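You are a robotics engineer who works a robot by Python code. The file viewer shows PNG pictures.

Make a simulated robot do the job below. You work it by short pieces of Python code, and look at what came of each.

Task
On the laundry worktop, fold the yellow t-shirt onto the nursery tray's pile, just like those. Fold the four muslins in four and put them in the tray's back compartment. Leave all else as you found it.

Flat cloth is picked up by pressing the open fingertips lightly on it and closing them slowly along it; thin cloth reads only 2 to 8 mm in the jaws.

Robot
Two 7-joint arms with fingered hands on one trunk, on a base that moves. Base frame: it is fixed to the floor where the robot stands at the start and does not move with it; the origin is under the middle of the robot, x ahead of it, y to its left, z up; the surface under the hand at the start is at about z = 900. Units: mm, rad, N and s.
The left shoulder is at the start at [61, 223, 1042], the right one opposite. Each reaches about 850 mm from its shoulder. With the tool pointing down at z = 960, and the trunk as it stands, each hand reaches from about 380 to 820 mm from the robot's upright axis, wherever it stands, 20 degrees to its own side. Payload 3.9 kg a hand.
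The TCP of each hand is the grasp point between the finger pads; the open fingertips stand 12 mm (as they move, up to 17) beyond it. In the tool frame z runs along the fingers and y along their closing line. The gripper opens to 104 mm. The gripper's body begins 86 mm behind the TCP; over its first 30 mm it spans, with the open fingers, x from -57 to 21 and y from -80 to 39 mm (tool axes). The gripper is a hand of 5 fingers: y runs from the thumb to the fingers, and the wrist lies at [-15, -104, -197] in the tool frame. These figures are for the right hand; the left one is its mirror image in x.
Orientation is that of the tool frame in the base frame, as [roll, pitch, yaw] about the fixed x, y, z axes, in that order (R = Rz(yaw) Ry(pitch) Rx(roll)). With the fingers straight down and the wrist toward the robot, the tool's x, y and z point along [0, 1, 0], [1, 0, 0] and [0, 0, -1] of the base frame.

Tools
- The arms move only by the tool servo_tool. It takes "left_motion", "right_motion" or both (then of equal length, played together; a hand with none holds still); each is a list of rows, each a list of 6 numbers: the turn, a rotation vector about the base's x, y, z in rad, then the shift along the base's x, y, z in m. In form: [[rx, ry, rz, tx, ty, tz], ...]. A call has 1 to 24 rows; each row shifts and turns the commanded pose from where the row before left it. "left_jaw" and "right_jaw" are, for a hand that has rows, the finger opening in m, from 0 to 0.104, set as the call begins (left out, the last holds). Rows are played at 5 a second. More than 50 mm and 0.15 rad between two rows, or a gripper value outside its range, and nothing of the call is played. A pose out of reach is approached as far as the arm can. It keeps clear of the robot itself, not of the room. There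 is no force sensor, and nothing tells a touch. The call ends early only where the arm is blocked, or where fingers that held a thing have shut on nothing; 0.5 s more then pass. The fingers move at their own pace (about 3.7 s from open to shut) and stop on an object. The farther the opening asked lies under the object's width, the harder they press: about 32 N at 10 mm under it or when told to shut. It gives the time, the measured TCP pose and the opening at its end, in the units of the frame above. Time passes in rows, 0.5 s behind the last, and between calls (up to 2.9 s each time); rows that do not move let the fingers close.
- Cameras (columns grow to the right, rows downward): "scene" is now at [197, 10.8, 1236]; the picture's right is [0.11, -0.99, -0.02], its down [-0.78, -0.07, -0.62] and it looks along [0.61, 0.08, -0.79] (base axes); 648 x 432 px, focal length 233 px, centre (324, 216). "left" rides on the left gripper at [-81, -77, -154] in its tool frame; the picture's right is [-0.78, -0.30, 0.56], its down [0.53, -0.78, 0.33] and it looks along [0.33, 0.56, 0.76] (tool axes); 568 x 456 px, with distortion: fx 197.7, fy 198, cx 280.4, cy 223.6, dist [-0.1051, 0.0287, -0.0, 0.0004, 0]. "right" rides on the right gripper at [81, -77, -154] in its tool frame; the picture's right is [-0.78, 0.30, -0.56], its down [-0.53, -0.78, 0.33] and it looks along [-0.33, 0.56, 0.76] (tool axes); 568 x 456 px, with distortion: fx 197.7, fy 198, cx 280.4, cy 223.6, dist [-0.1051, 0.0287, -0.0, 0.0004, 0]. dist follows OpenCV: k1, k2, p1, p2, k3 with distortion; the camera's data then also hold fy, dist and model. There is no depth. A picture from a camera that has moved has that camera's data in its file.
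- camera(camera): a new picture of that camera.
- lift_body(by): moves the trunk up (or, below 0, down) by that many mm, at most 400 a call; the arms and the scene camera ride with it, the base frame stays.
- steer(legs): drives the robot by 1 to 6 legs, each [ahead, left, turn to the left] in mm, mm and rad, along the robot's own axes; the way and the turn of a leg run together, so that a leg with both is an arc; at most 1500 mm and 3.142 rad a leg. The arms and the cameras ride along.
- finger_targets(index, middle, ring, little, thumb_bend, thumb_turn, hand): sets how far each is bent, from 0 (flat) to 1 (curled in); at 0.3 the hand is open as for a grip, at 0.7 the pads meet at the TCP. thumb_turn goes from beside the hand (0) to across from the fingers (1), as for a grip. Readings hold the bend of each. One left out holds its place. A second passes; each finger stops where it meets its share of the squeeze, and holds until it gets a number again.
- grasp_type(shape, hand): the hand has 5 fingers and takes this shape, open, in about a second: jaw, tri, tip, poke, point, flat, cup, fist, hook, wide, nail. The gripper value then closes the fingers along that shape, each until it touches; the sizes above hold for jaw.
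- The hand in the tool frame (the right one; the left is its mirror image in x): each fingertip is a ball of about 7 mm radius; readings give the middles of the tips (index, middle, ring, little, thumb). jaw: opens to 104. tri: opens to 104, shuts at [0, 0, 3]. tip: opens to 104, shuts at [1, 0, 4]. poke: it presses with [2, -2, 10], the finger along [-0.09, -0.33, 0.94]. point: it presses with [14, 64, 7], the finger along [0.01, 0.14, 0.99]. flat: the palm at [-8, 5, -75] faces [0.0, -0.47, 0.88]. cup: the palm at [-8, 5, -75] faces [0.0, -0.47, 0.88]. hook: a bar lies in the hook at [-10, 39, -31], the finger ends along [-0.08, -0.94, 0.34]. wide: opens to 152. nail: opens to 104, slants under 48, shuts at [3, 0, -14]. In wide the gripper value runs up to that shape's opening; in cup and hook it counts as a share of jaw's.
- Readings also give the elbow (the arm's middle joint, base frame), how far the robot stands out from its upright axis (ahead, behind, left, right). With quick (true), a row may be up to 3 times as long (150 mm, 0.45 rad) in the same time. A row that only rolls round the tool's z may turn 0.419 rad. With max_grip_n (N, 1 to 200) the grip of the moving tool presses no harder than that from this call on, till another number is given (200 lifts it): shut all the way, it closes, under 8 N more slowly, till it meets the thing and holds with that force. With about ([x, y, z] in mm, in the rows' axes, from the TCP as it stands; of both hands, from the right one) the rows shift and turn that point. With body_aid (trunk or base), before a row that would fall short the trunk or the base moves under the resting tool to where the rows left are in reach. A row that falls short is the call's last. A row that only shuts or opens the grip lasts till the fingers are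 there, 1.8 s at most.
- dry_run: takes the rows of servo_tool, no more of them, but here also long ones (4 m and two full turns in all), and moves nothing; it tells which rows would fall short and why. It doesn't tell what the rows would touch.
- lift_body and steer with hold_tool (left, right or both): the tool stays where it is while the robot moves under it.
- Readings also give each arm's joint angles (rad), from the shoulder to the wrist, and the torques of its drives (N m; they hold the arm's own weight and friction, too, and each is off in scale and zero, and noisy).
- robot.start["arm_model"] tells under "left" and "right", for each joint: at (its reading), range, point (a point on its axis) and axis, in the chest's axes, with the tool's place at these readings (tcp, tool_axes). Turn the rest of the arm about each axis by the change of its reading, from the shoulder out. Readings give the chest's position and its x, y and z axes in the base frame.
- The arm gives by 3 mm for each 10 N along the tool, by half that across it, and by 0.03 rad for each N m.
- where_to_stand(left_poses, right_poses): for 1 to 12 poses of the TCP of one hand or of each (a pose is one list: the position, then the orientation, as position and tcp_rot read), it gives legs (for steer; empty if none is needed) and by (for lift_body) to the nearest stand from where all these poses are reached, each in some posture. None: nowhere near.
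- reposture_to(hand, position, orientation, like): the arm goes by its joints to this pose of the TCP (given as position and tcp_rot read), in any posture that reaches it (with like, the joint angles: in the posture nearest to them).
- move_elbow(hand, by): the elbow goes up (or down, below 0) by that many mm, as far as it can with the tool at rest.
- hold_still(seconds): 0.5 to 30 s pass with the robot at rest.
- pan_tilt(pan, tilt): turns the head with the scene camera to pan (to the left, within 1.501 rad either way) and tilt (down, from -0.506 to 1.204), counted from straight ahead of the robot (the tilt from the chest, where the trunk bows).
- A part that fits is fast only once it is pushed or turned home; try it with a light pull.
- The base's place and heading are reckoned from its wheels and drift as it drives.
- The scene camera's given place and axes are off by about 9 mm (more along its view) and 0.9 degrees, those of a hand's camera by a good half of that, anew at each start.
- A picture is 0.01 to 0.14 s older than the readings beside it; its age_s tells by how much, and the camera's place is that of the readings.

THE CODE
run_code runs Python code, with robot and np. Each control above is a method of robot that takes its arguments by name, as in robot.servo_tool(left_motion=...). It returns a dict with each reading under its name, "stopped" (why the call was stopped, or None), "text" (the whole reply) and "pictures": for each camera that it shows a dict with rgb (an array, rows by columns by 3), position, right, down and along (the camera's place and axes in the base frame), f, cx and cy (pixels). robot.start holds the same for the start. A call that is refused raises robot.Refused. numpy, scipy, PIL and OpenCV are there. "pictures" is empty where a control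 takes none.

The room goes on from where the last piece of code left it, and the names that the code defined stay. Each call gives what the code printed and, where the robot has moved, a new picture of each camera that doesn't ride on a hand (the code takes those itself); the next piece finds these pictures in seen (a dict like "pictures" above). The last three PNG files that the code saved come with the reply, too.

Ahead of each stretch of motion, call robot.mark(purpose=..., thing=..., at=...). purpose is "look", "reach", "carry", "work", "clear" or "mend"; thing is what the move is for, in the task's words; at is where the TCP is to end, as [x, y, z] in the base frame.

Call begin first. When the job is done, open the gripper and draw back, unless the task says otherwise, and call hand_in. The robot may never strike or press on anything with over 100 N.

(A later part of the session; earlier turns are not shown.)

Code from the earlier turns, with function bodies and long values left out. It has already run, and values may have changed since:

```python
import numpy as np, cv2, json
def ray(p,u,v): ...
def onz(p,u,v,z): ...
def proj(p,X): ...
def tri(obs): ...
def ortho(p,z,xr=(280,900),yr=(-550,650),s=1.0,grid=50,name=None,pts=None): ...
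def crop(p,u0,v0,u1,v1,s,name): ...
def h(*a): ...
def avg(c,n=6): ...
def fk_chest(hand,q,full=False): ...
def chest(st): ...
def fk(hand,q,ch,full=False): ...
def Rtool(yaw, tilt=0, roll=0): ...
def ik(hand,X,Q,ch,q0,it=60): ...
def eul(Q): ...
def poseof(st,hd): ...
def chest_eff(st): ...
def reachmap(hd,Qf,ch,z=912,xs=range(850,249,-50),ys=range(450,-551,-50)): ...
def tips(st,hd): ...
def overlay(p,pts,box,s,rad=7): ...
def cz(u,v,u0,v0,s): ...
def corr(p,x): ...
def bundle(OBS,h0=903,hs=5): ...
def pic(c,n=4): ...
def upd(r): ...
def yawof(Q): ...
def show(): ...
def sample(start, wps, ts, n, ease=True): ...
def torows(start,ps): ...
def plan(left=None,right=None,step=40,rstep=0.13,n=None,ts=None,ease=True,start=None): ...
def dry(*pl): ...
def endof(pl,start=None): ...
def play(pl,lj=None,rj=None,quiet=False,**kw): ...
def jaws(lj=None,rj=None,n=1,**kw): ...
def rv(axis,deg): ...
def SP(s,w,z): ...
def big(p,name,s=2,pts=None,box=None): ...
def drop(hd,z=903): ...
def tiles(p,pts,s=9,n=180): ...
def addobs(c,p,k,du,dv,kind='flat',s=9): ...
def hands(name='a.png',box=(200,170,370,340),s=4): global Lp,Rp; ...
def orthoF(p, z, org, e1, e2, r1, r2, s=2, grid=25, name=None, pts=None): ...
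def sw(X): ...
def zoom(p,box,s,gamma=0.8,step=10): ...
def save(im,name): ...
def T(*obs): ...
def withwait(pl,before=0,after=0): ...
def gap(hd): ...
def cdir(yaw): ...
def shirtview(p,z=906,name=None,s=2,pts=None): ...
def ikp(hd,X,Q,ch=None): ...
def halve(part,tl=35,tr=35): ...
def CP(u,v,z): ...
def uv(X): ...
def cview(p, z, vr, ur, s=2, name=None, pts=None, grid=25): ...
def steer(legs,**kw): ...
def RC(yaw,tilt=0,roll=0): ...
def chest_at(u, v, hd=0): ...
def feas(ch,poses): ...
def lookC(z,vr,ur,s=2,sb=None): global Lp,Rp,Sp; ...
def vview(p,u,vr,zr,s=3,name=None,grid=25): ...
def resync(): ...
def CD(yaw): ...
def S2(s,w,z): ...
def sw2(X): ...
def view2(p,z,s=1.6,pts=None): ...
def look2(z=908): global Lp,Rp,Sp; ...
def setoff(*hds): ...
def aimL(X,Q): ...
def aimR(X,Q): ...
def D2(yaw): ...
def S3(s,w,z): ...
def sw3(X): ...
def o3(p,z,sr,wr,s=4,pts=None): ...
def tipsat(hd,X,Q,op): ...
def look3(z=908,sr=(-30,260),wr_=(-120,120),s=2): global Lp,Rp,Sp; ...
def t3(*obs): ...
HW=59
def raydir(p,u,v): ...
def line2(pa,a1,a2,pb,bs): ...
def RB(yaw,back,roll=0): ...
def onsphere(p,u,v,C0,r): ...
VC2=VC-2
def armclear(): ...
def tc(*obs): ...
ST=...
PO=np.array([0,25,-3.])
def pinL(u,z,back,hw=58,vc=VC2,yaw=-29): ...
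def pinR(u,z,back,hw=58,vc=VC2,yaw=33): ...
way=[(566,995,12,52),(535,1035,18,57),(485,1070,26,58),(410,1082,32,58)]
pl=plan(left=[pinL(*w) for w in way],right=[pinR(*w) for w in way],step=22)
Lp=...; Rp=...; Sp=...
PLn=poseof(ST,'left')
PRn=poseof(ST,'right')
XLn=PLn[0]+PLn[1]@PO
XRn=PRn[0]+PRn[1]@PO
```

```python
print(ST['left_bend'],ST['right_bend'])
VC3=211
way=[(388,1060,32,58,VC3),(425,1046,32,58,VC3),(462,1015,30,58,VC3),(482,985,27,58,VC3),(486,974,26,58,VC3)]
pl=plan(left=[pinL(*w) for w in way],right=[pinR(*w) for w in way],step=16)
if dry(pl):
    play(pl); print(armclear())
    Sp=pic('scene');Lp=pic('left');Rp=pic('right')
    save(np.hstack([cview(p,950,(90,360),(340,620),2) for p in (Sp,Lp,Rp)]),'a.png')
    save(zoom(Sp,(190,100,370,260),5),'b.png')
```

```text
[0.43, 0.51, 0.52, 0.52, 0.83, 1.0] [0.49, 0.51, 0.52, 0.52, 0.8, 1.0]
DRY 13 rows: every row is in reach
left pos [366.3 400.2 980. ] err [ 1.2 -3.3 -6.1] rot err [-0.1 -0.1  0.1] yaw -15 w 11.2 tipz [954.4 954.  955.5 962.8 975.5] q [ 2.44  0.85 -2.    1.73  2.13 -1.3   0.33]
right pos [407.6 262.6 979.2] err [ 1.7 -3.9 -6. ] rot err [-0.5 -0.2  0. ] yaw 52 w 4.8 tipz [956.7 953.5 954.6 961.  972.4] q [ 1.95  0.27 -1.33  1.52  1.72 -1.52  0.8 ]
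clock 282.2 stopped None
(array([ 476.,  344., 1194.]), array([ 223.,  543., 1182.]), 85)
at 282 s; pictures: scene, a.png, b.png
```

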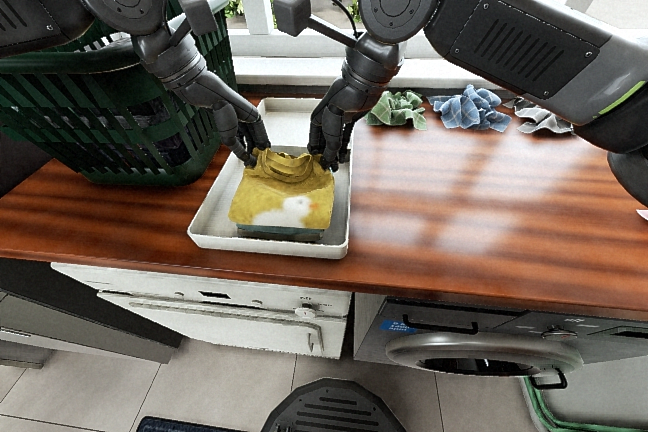

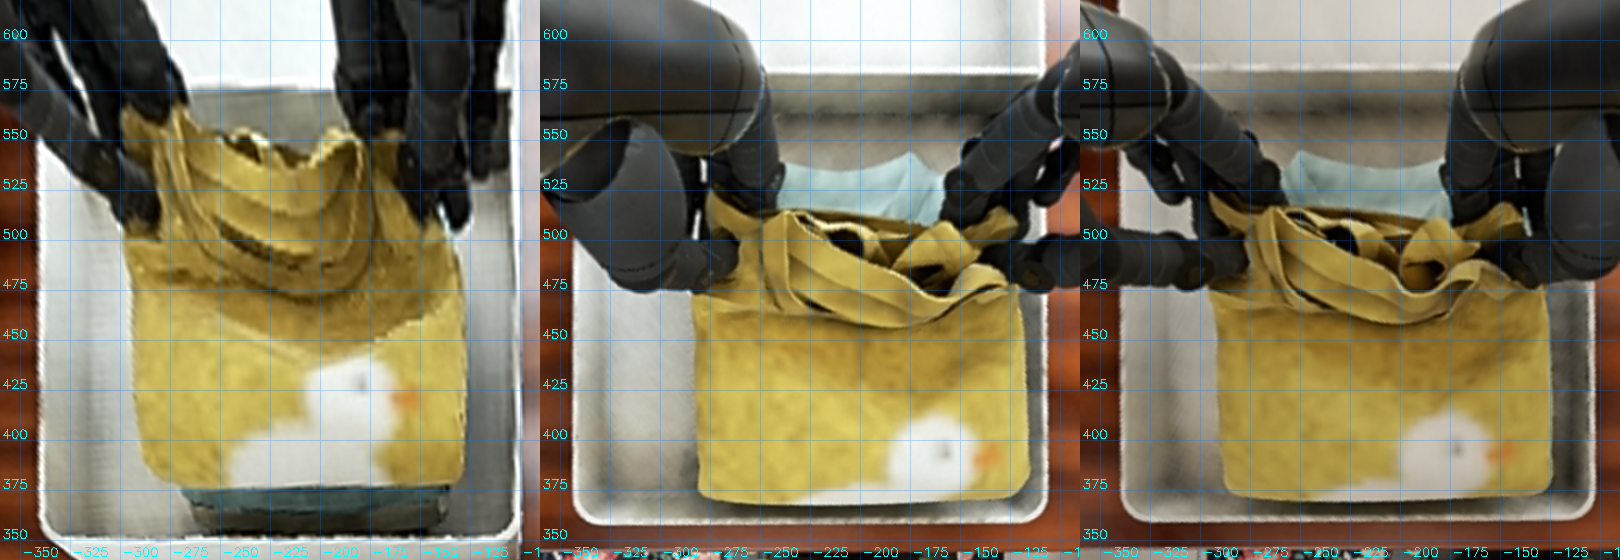

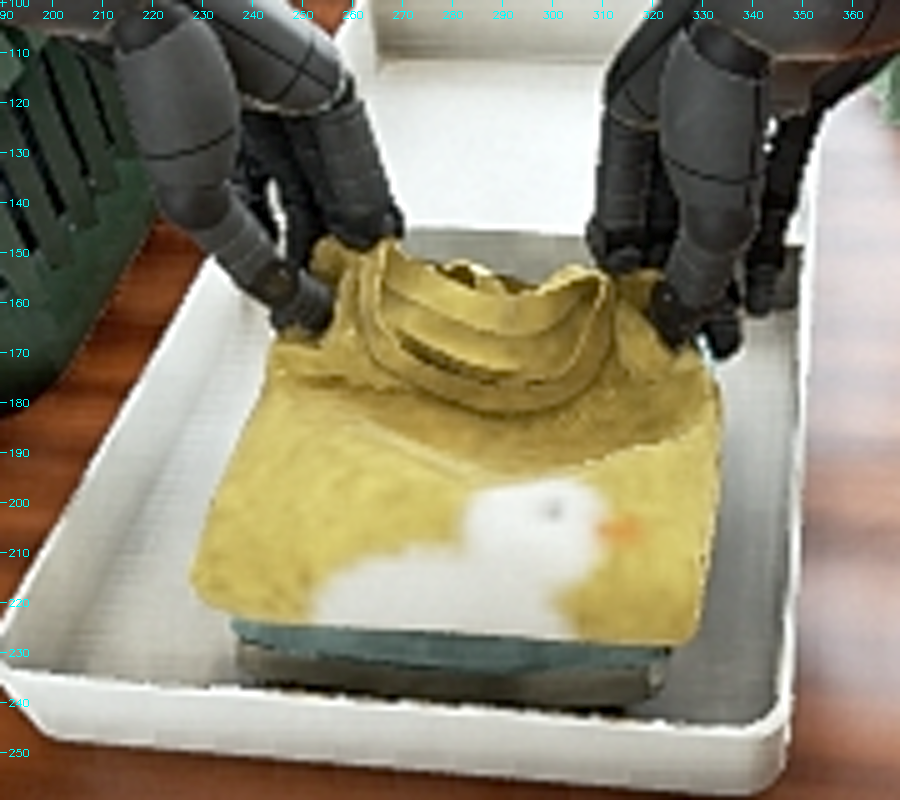

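```python
way=[(493,972,28,59,213)]
pl=plan(left=[pinL(*w) for w in way],right=[pinR(*w) for w in way],step=6)
if dry(pl):
    play(pl,quiet=True)
    robot.mark(purpose="clear", thing="yellow t-shirt", at=list(CP(510,140,1010)))
    ST=robot.finger_targets(index=0.38,middle=0.40,ring=0.40,little=0.40,thumb_bend=0.75,hand='left')
    ST=robot.finger_targets(index=0.39,middle=0.40,ring=0.40,little=0.40,thumb_bend=0.73,hand='right')
    print(ST['left_fingertips'],ST['right_fingertips']); show(); print(armclear())
    Sp=pic('scene');Lp=pic('left');Rp=pic('right')
    save(np.hstack([cview(p,950,(90,360),(340,620),2) for p in (Sp,Lp,Rp)]),'a.png')
    save(zoom(Sp,(190,100,370,260),5),'b.png')
```

```text
DRY 2 rows: every row is in reach
[[-6.1, 49.3, 3.0], [10.7, 44.5, 4.3], [27.6, 45.4, 0.6], [41.7, 45.3, -13.7], [0.0, 2.4, -0.9]] [[6.3, 48.0, 3.3], [-10.9, 44.7, 4.1], [-27.0, 49.0, -0.8], [-41.5, 46.6, -14.2], [-0.4, -1.6, 0.2]]
left pos [372.2 406.  979.5] err [ 0.9 -2.5 -5.3] rot err [ 0.1 -0.4 -0. ] yaw -16 w 32.4 tipz [951.2 948.3 947.4 957.  972.3] q [ 2.42  0.83 -2.    1.67  2.15 -1.33  0.3 ]
right pos [414.5 266.5 978.1] err [ 1.9 -3.  -5.8] rot err [-0.3 -0.2  0.1] yaw 53 w 35.2 tipz [950.8 947.1 945.7 954.8 971.5] q [ 1.94  0.26 -1.33  1.45  1.74 -1.53  0.76]
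clock 285.8 stopped None
(array([ 489.,  347., 1193.]), array([ 230.,  538., 1181.]), 77)
at 286 s; pictures: scene, a.png, b.png
```

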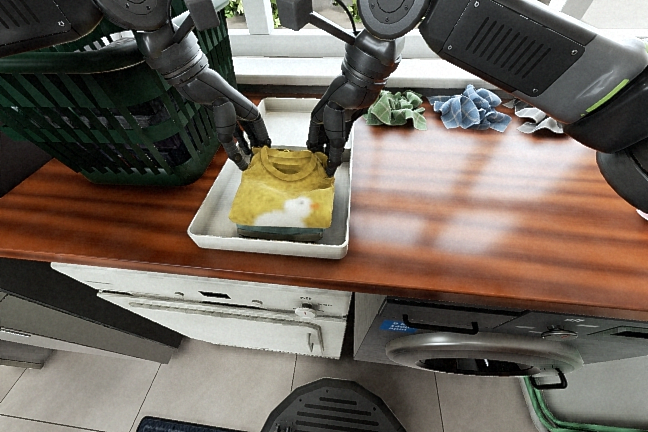

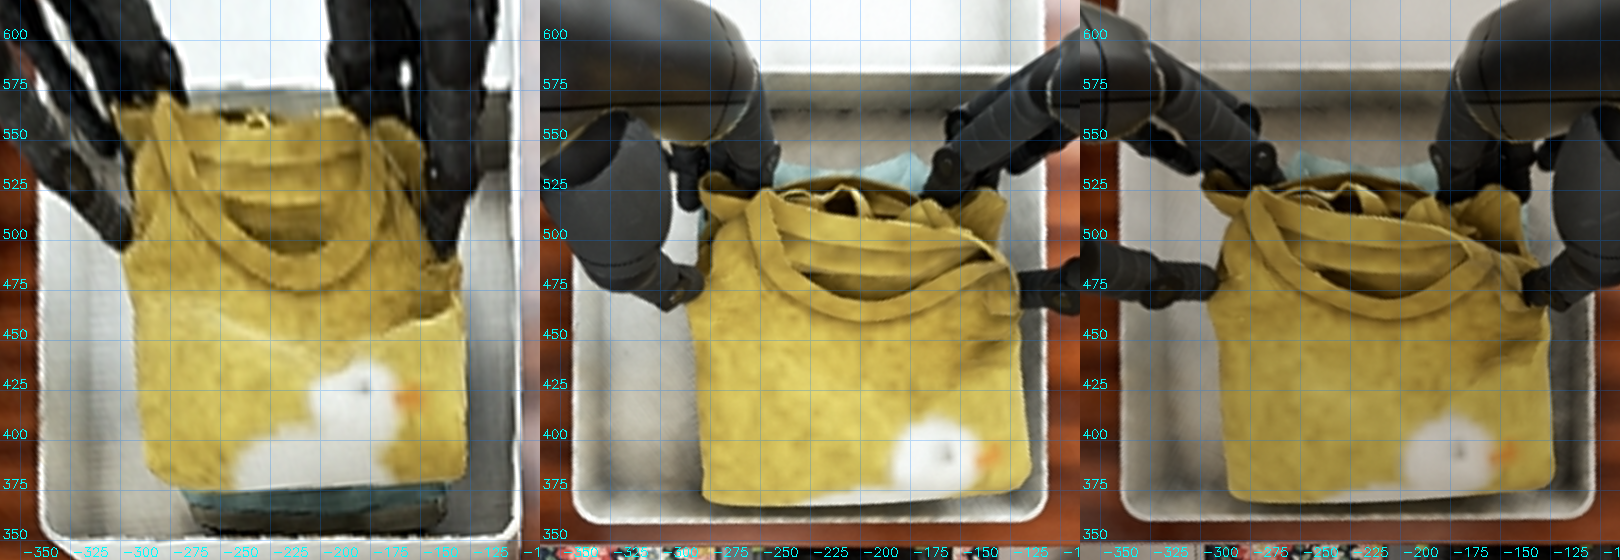

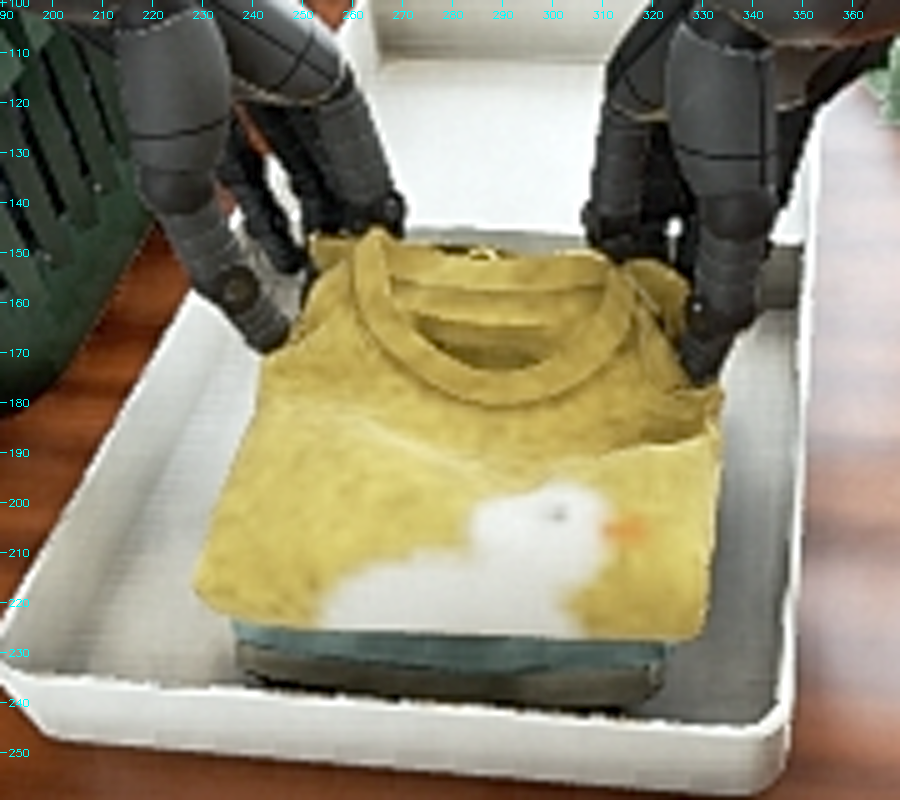

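```python
XL0=uv(poseof(ST,'left')[0]); XR0=uv(poseof(ST,'right')[0]); print(XL0,XR0)
pl=plan(left=[aimL(CP(500,283,977),RB(-29,17)),aimL(CP(528,283,984),RB(-29,8)),aimL(CP(540,275,1030),RB(-29,4))],
        right=[aimR(CP(498,143,974),RB(33,17)),aimR(CP(528,141,978),RB(33,8)),aimR(CP(542,130,1030),RB(33,4))],step=12)
if dry(pl):
    play(pl); print(armclear())
    Sp=pic('scene');Lp=pic('left');Rp=pic('right')
    save(np.hstack([cview(p,955,(90,360),(340,620),2) for p in (Sp,Lp,Rp)]),'a.png')
    save(zoom(Sp,(190,100,370,260),5),'b.png')
    save(np.hstack([zoom(Lp,(230,170,450,390),3),zoom(Rp,(110,170,330,390),3)]),'c.png')
```

```text
[472. 284. 980.] [473. 138. 978.]
DRY 12 rows: every row is in reach
left pos [ 439.5  416.  1029. ] err [ 0.7 -3.  -6.2] rot err [ 0.1 -0.3 -0. ] yaw -13 w 32.0 tipz [1016.5 1014.9 1018.  1031.9 1022.8] q [ 2.5   0.82 -1.98  1.69  1.92 -1.09  0.32]
right pos [ 483.3  275.5 1028.6] err [ 1.7 -3.6 -6.1] rot err [-0.2 -0.  -0.4] yaw 49 w 35.2 tipz [1015.6 1014.4 1017.8 1031.3 1021.5] q [ 2.05  0.29 -1.35  1.49  1.48 -1.41  0.69]
clock 288.7 stopped None
(array([ 469.,  338., 1231.]), array([ 218.,  536., 1197.]), 117)
at 289 s; pictures: scene, a.png, b.png, c.png
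```

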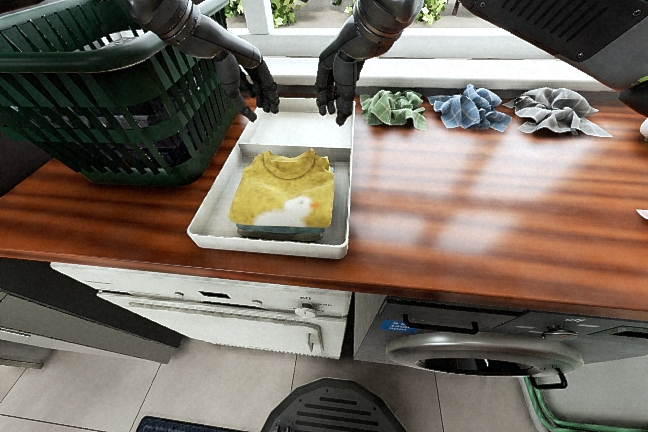

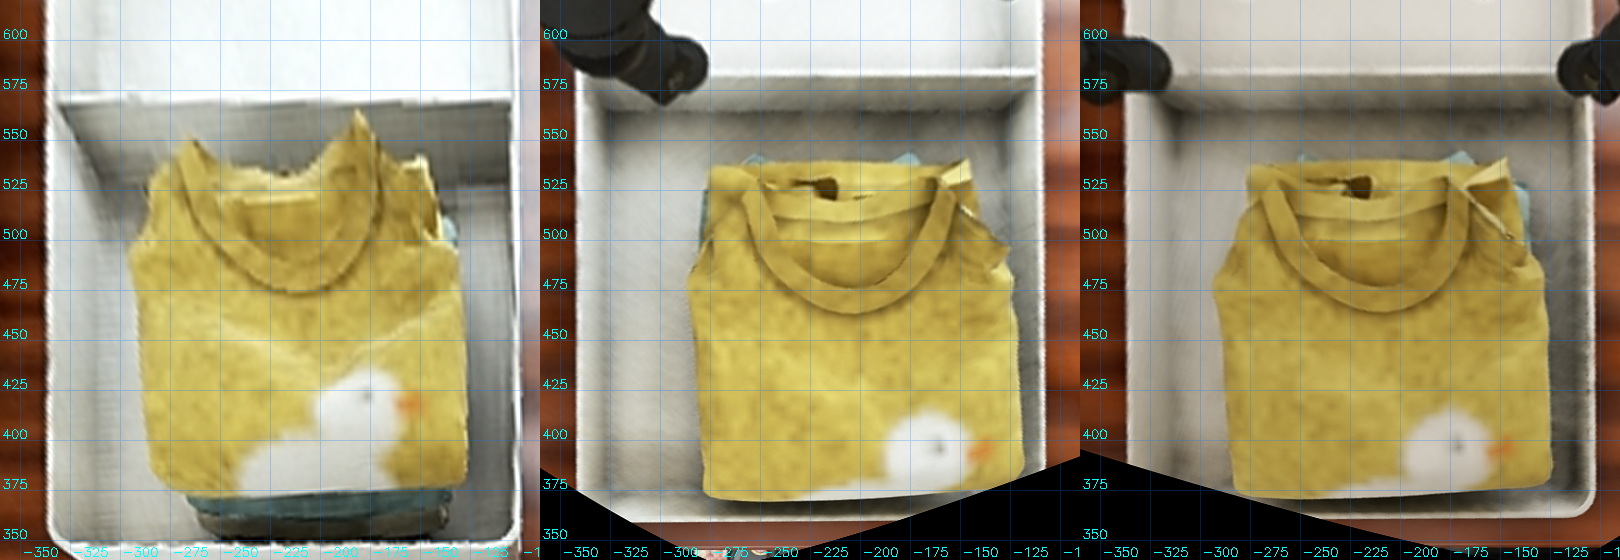

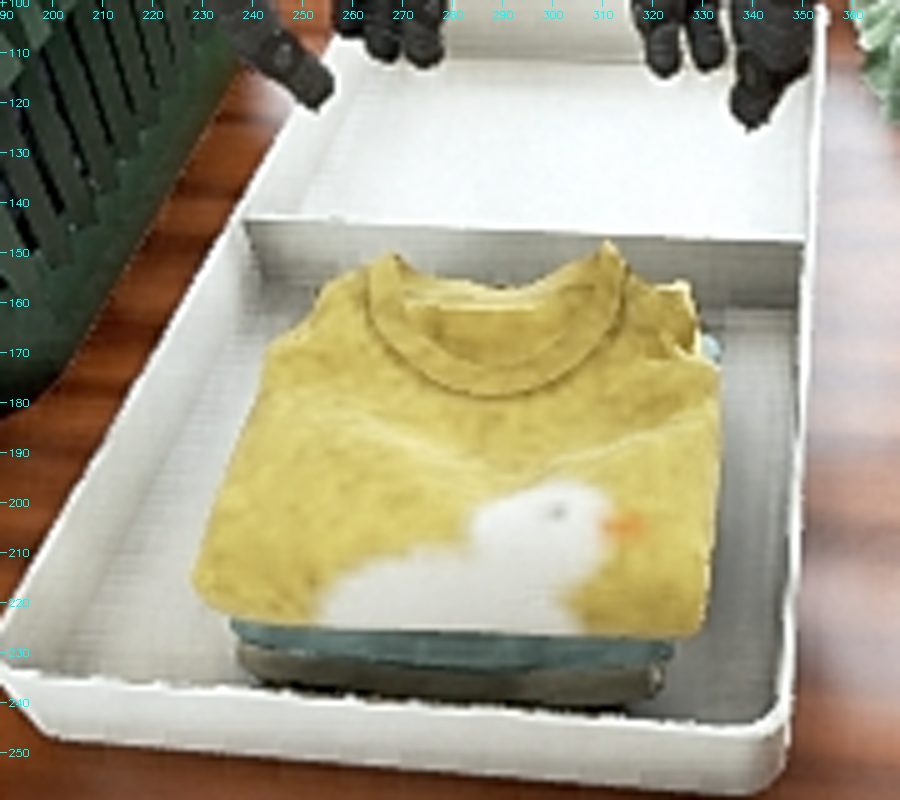

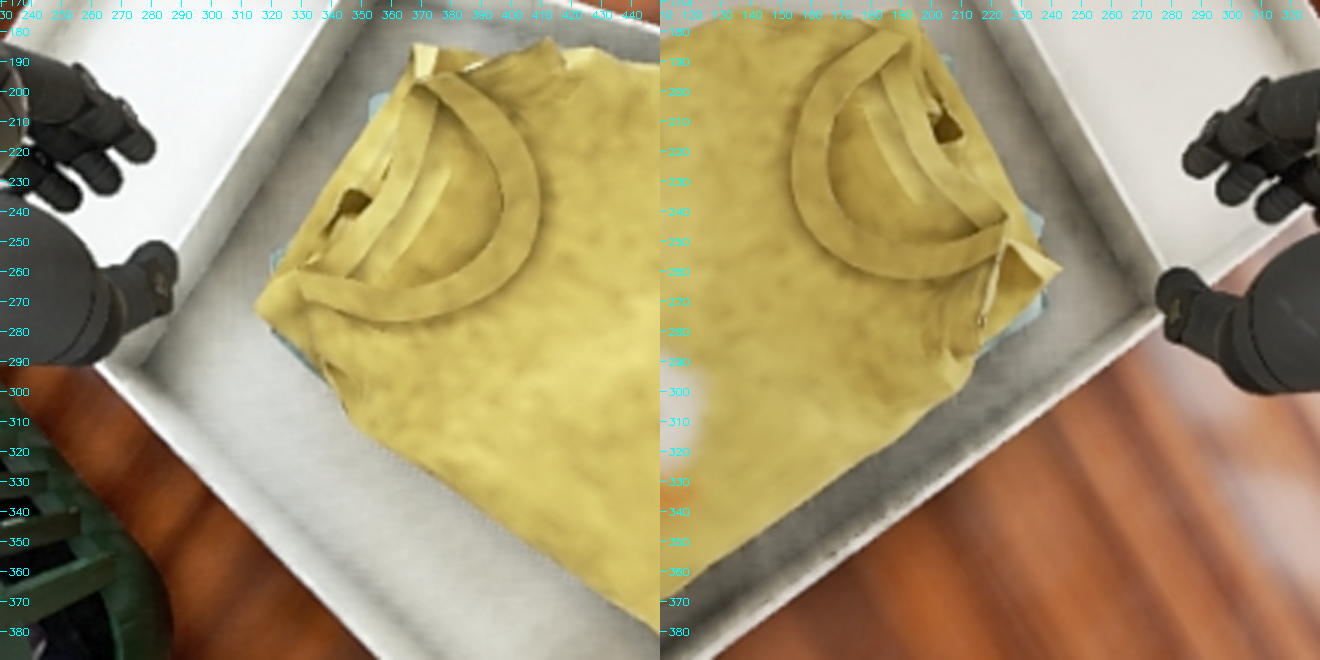

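```python
print('collar R tip',tc((Sp,311.5,148),(Lp,372,196),(Rp,225,244)))
print('collar L tip',tc((Sp,267.5,150),(Lp,329,259),(Rp,192,181)))
print('neck low',tc((Sp,289,179),(Lp,398,255),(Rp,162,248)))
print('hem R',tc((Sp,327,156),(Lp,367,184),(Rp,243,259)))
print('hem L',tc((Sp,256,156),(Lp,315,271)))
save(np.hstack([zoom(Lp,(400,170,568,420),3),zoom(Rp,(0,140,168,390),3)]),'c.png')
for z in (955,962,970):
    save(np.hstack([cview(p,z,(110,310),(360,560),2) for p in (Sp,Lp,Rp)]),'z%d.png'%z) if z==962 else None
```

```text
collar R tip ([516.0, 171.0, 990.0], array([0.4, 0.9, 1.2]))
collar L tip ([521.0, 252.0, 979.0], array([1.3, 1.9, 1.7]))
neck low ([468.0, 204.0, 958.0], array([1.5, 2.8, 3.9]))
hem R ([541.0, 147.0, 956.0], array([0.2, 0.5, 0.3]))
hem L ([533.0, 278.0, 956.0], array([5.7, 5.7]))
at 289 s; pictures: c.png, z962.png
```

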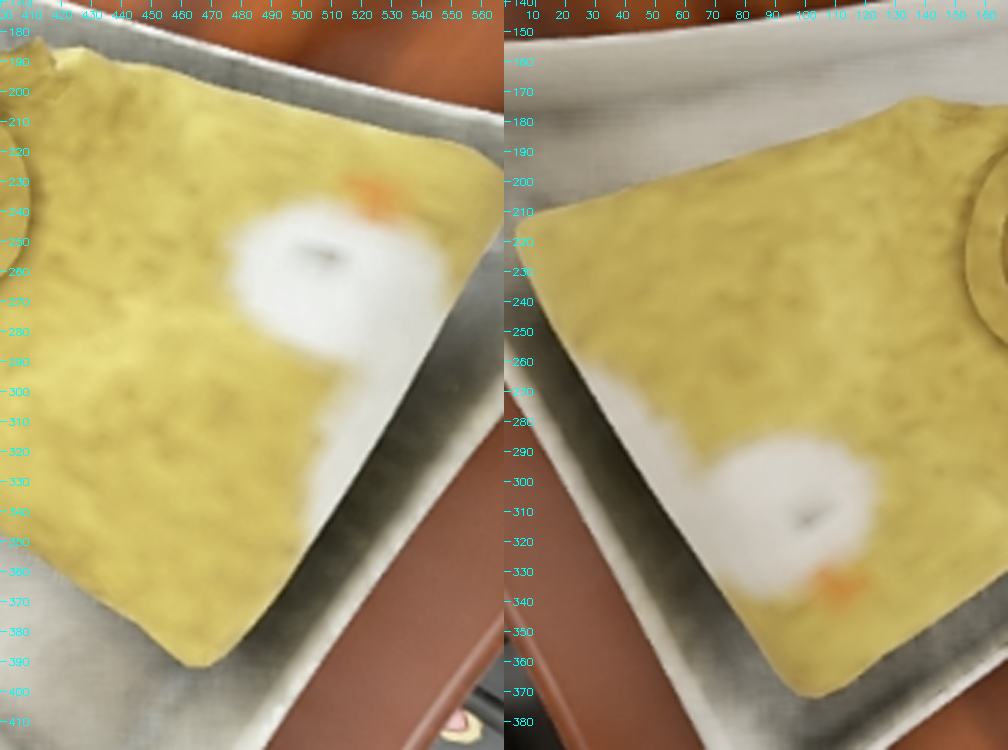

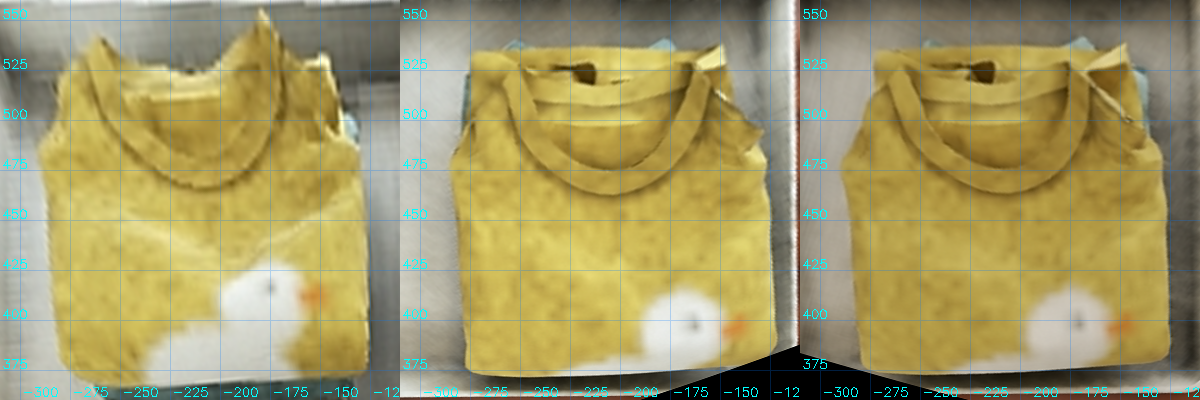

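```python
print('eye',tc((Sp,301,201.5),(Lp,507,254),(Rp,102,312)))
print('beak',tc((Sp,314,205.5),(Lp,524,236),(Rp,111,334)))
print('neck notch',tc((Sp,283,210),(Lp,513,292),(Rp,63,297)))
save(np.hstack([zoom(Lp,(300,170,440,310),5),zoom(Rp,(130,170,270,310),5)]),'c.png')
```

```text
eye ([402.0, 170.0, 980.0], array([1.1, 0.9, 0.4]))
beak ([400.0, 151.0, 976.0], array([1.1, 1.2, 0.8]))
neck notch ([387.0, 194.0, 977.0], array([0.9, 1.5, 0.7]))
at 289 s; pictures: c.png
```

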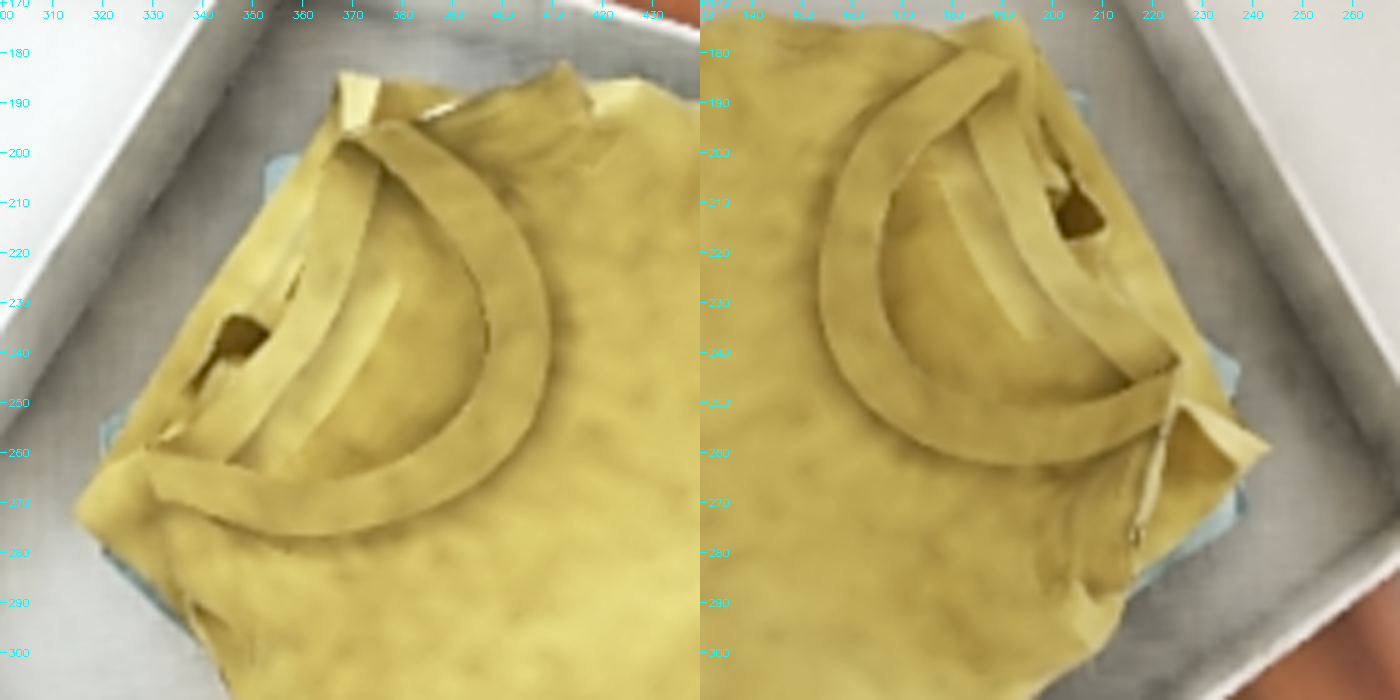

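```python
robot.mark(purpose="work", thing="yellow t-shirt", at=list(CP(488,140,975)))
setoff('left','right')
way=[(470,1026),(440,1008),(450,990),(463,976),(488,975)]
pl=plan(left=[aimL(CP(u+2,274,z),RB(-29,8)) for u,z in way],right=[aimR(CP(u,140,z),RB(33,8)) for u,z in way],step=13)
if dry(pl):
    play(pl); print(armclear())
    Sp=pic('scene');Lp=pic('left');Rp=pic('right')
    save(np.hstack([cview(p,957,(90,360),(340,620),2) for p in (Sp,Lp,Rp)]),'a.png')
    save(zoom(Sp,(190,100,370,260),5),'b.png')
    save(np.hstack([zoom(Lp,(230,140,450,360),3),zoom(Rp,(110,140,330,360),3)]),'c.png')
```

```text
OFF {'left': array([-0.7,  3. ,  6.2]), 'right': array([-1.7,  3.6,  6.1])}
DRY 16 rows: every row is in reach
left pos [392.3 402.  975.5] err [ 1.  -2.8 -5.7] rot err [-0.1 -0.3  0.1] yaw -13 w 32.4 tipz [960.2 958.3 960.7 973.9 969.1] q [ 2.5   0.92 -2.04  1.91  1.85 -1.05  0.44]
right pos [428.1 273.1 974.8] err [ 1.7 -3.3 -6.3] rot err [-0.  -0.4 -0.4] yaw 49 w 35.2 tipz [959.5 957.9 960.7 973.5 967.8] q [ 1.99  0.32 -1.4   1.7   1.45 -1.38  0.89]
clock 292.2 stopped None
(array([ 434.,  338., 1182.]), array([ 202.,  559., 1179.]), 104)
at 292 s; pictures: scene, a.png, b.png, c.png
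```

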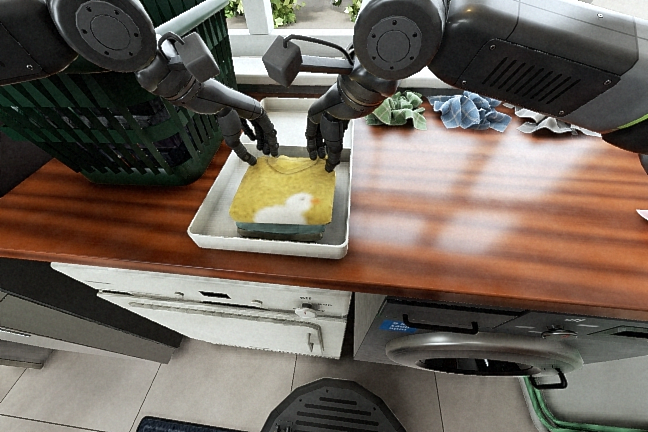

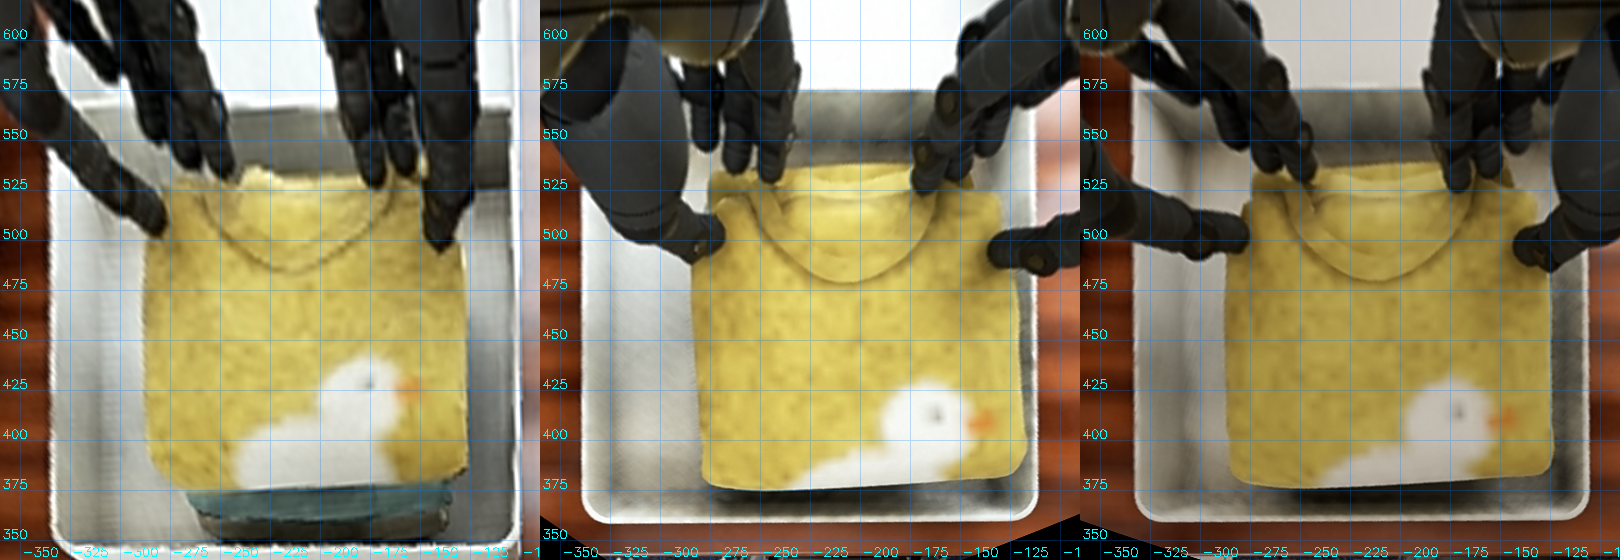

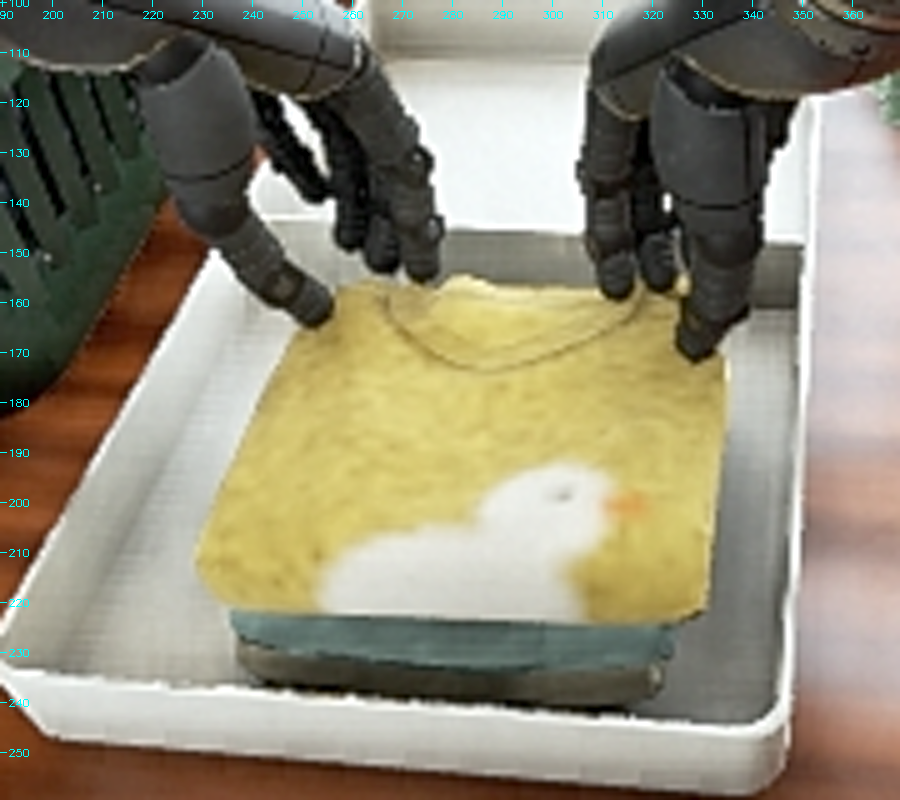

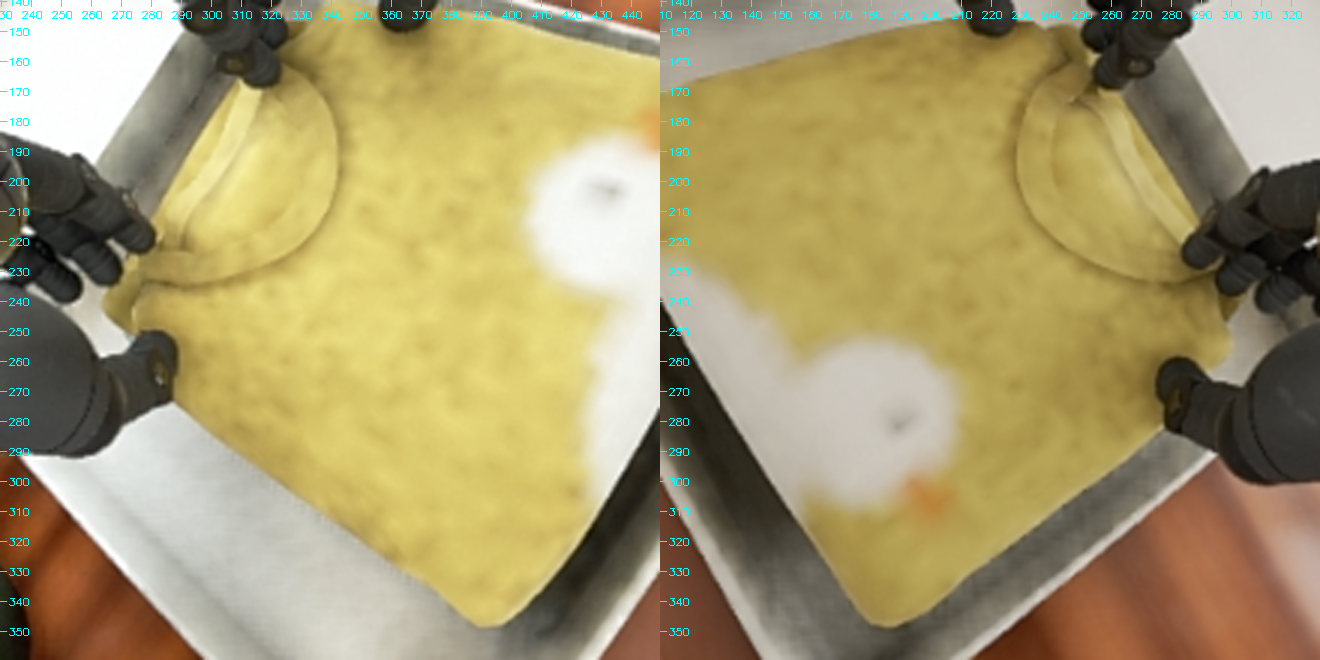

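```python
print('eye',tc((Sp,302,198.5),(Lp,432,203),(Rp,190,281)))
print('notch',tc((Sp,285.5,204.5),(Lp,432,240),(Rp,153,263)))
print('neck',tc((Sp,287,173.5),(Lp,334,212),(Rp,234,207)))
```

```text
eye ([412.0, 171.0, 976.0], array([1.1, 0.7, 0.6]))
notch ([398.0, 195.0, 975.0], array([0.8, 1.4, 1.7]))
neck ([478.0, 210.0, 964.0], array([1.2, 1.5, 1.6]))
at 292 s; pictures: none, as the robot has not moved
```

```python
robot.mark(purpose="work", thing="yellow t-shirt", at=list(CP(348,140,966)))
way=[(488,992),(465,1012),(380,1014),(352,1002),(346,985),(345,966)]
pl=plan(left=[aimL(CP(u,272,z),RB(-29,8)) for u,z in way],right=[aimR(CP(u+5,140,z),RB(33,8)) for u,z in way],step=20)
if dry(pl):
    play(withwait(pl,after=3)); print(armclear())
    Sp=pic('scene');Lp=pic('left');Rp=pic('right')
    save(np.hstack([zoom(Lp,(200,120,420,340),3),zoom(Rp,(140,120,360,340),3)]),'c.png')
    robot.mark(purpose="clear", thing="yellow t-shirt", at=list(CP(400,140,1060)))
    pl=plan(left=[aimL(CP(346,272,1005),RB(-29,8)),aimL(CP(420,268,1065),RB(-29,4))],right=[aimR(CP(351,140,1005),RB(33,8)),aimR(CP(425,120,1065),RB(30,4))],step=22)
    play(pl)
    Sp=pic('scene');Lp=pic('left');Rp=pic('right')
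    save(np.hstack([cview(p,957,(90,360),(340,620),2) for p in (Sp,Lp,Rp)]),'a.png')
    save(zoom(Sp,(190,100,370,260),5),'b.png')
```

```text
DRY 13 rows: every row is in reach
left pos [254.5 358.5 968.5] err [ 1.7 -3.2 -3.7] rot err [-0.1 -1.1  0.1] yaw -13 w 32.0 tipz [953.8 952.9 954.4 967.7 962.1] q [ 2.58  1.2  -1.88  2.42  1.78 -1.2   0.75]
right pos [296.8 234.2 969.3] err [ 2.7 -3.  -2.8] rot err [ 0.3 -0.8 -0.1] yaw 50 w 35.6 tipz [955.4 954.3 955.6 968.5 962.2] q [ 2.05  0.33 -1.36  2.14  1.46 -1.46  1.32]
clock 295.8 stopped None
(array([ 287.,  336., 1174.]), array([ 136.,  607., 1139.]), 219)
left pos [ 326.8  376.8 1064.8] err [ 0.9 -2.4 -6.4] rot err [ 0.1 -0.1  0.1] yaw -12 w 32.0 tipz [1052.1 1051.  1053.6 1067.5 1058.6] q [ 2.61  1.   -1.79  2.04  1.92 -1.3   0.56]
right pos [ 373.6  235.5 1065.1] err [ 1.9 -3.9 -6. ] rot err [-0.4 -0.  -0.2] yaw 46 w 35.6 tipz [1052.8 1050.3 1054.3 1067.9 1058. ] q [ 2.18  0.36 -1.28  1.84  1.58 -1.55  1.04]
clock 297.8 stopped None
at 298 s; pictures: scene, c.png, a.png, b.png
```

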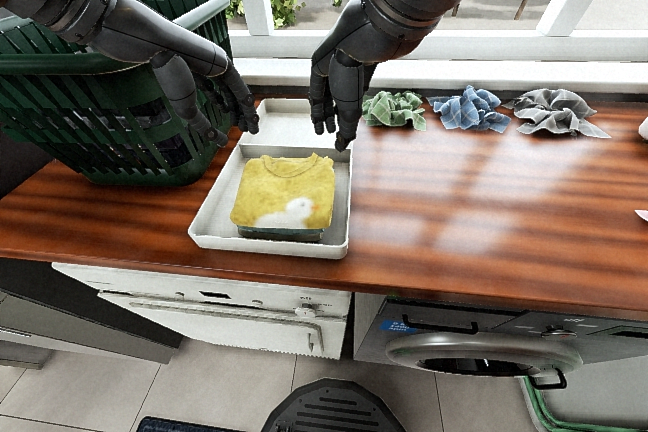

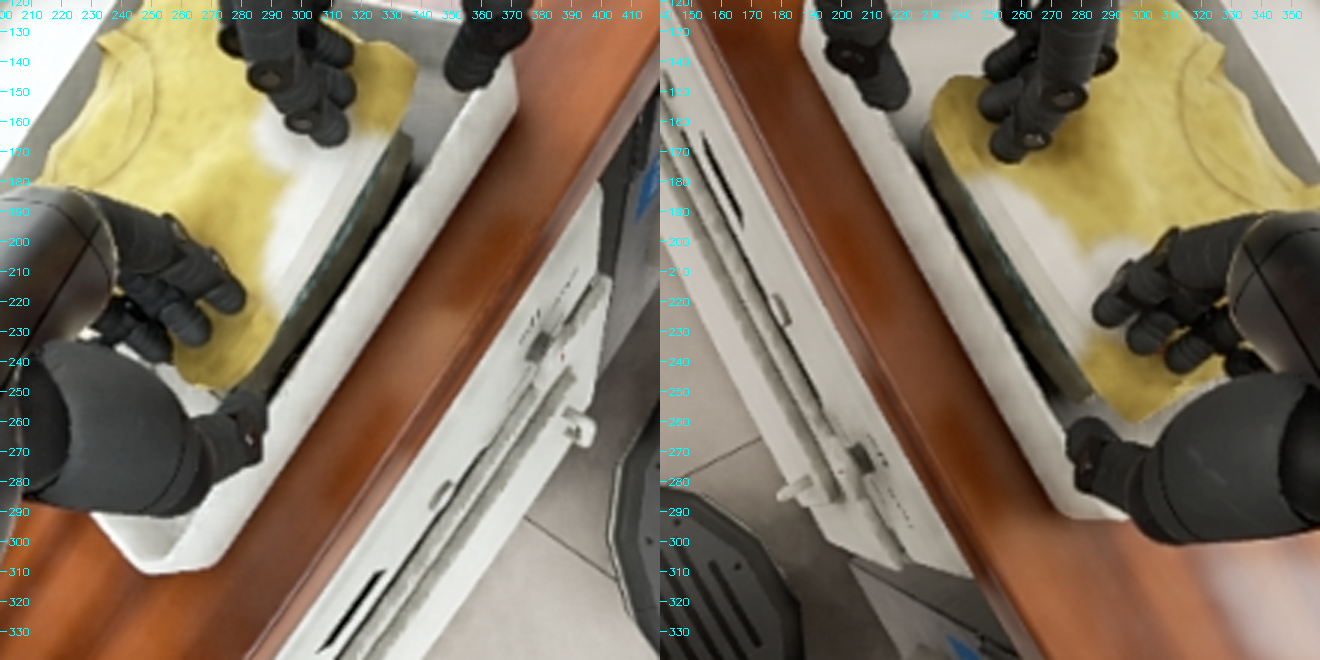

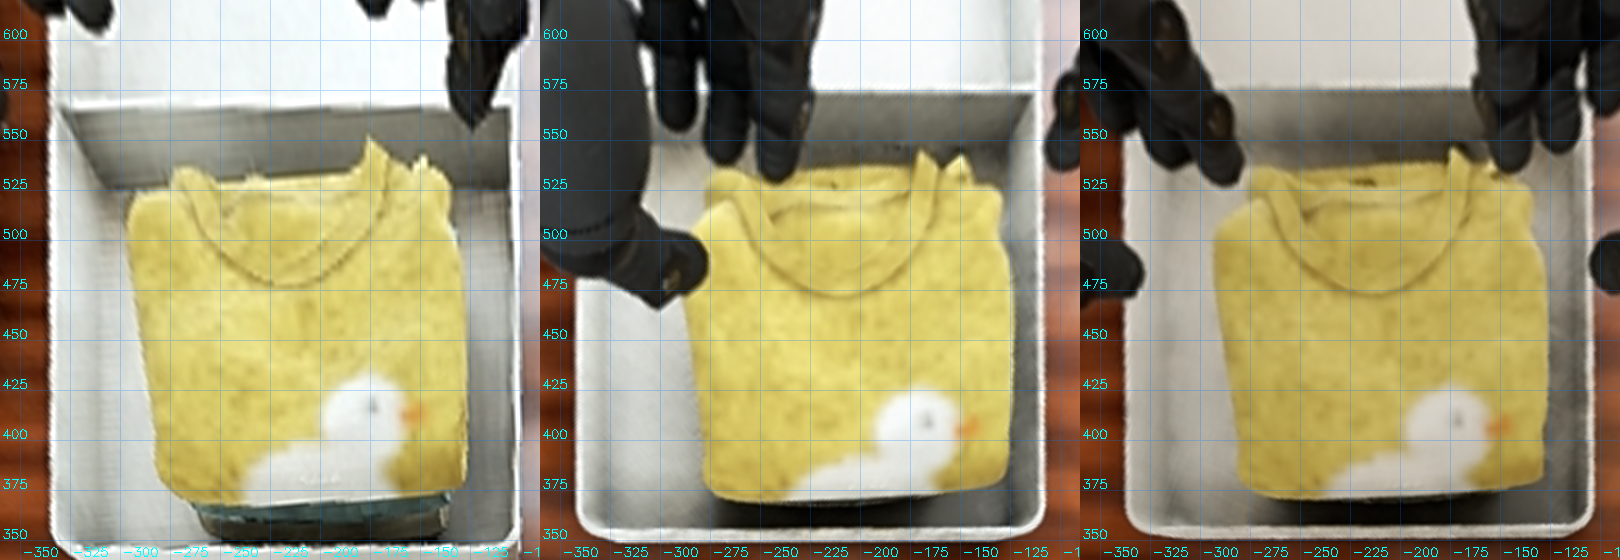

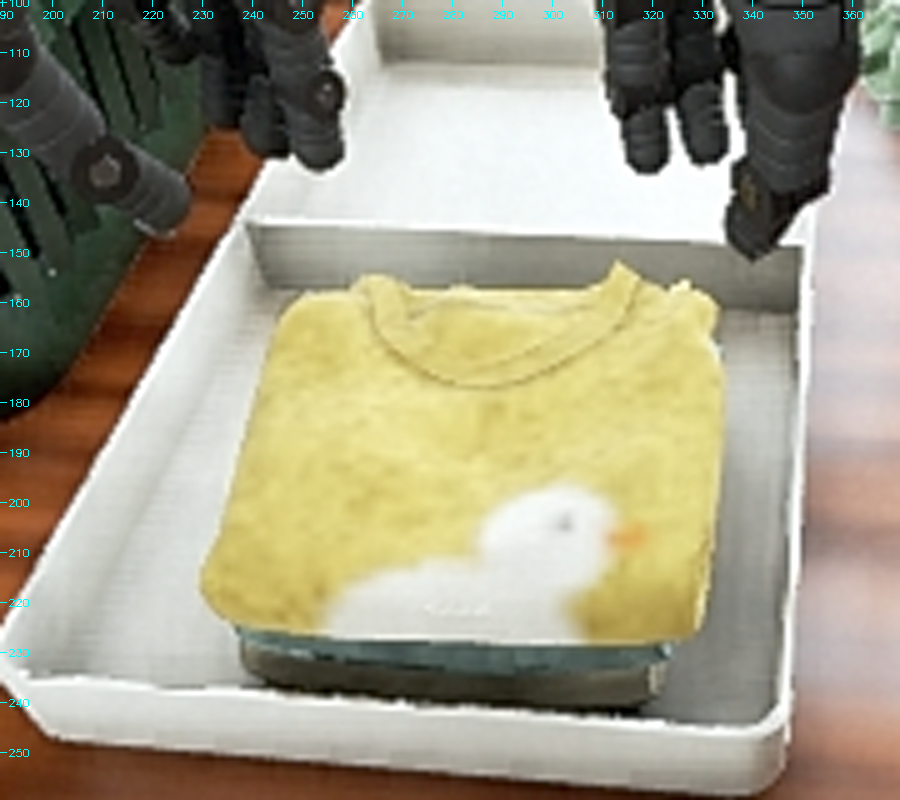

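```python
Sp=pic('scene',8);Lp=pic('left',8);Rp=pic('right',8)
save(zoom(Sp,(350,75,630,150),5.5),'a.png')
save(np.hstack([Lp['rgb'],Rp['rgb']]).astype(np.uint8),'b.png')
save(cview(Sp,905,(-560,100),(650,920),2.3),'c.png')
```

```text
at 298 s; pictures: a.png, b.png, c.png
```

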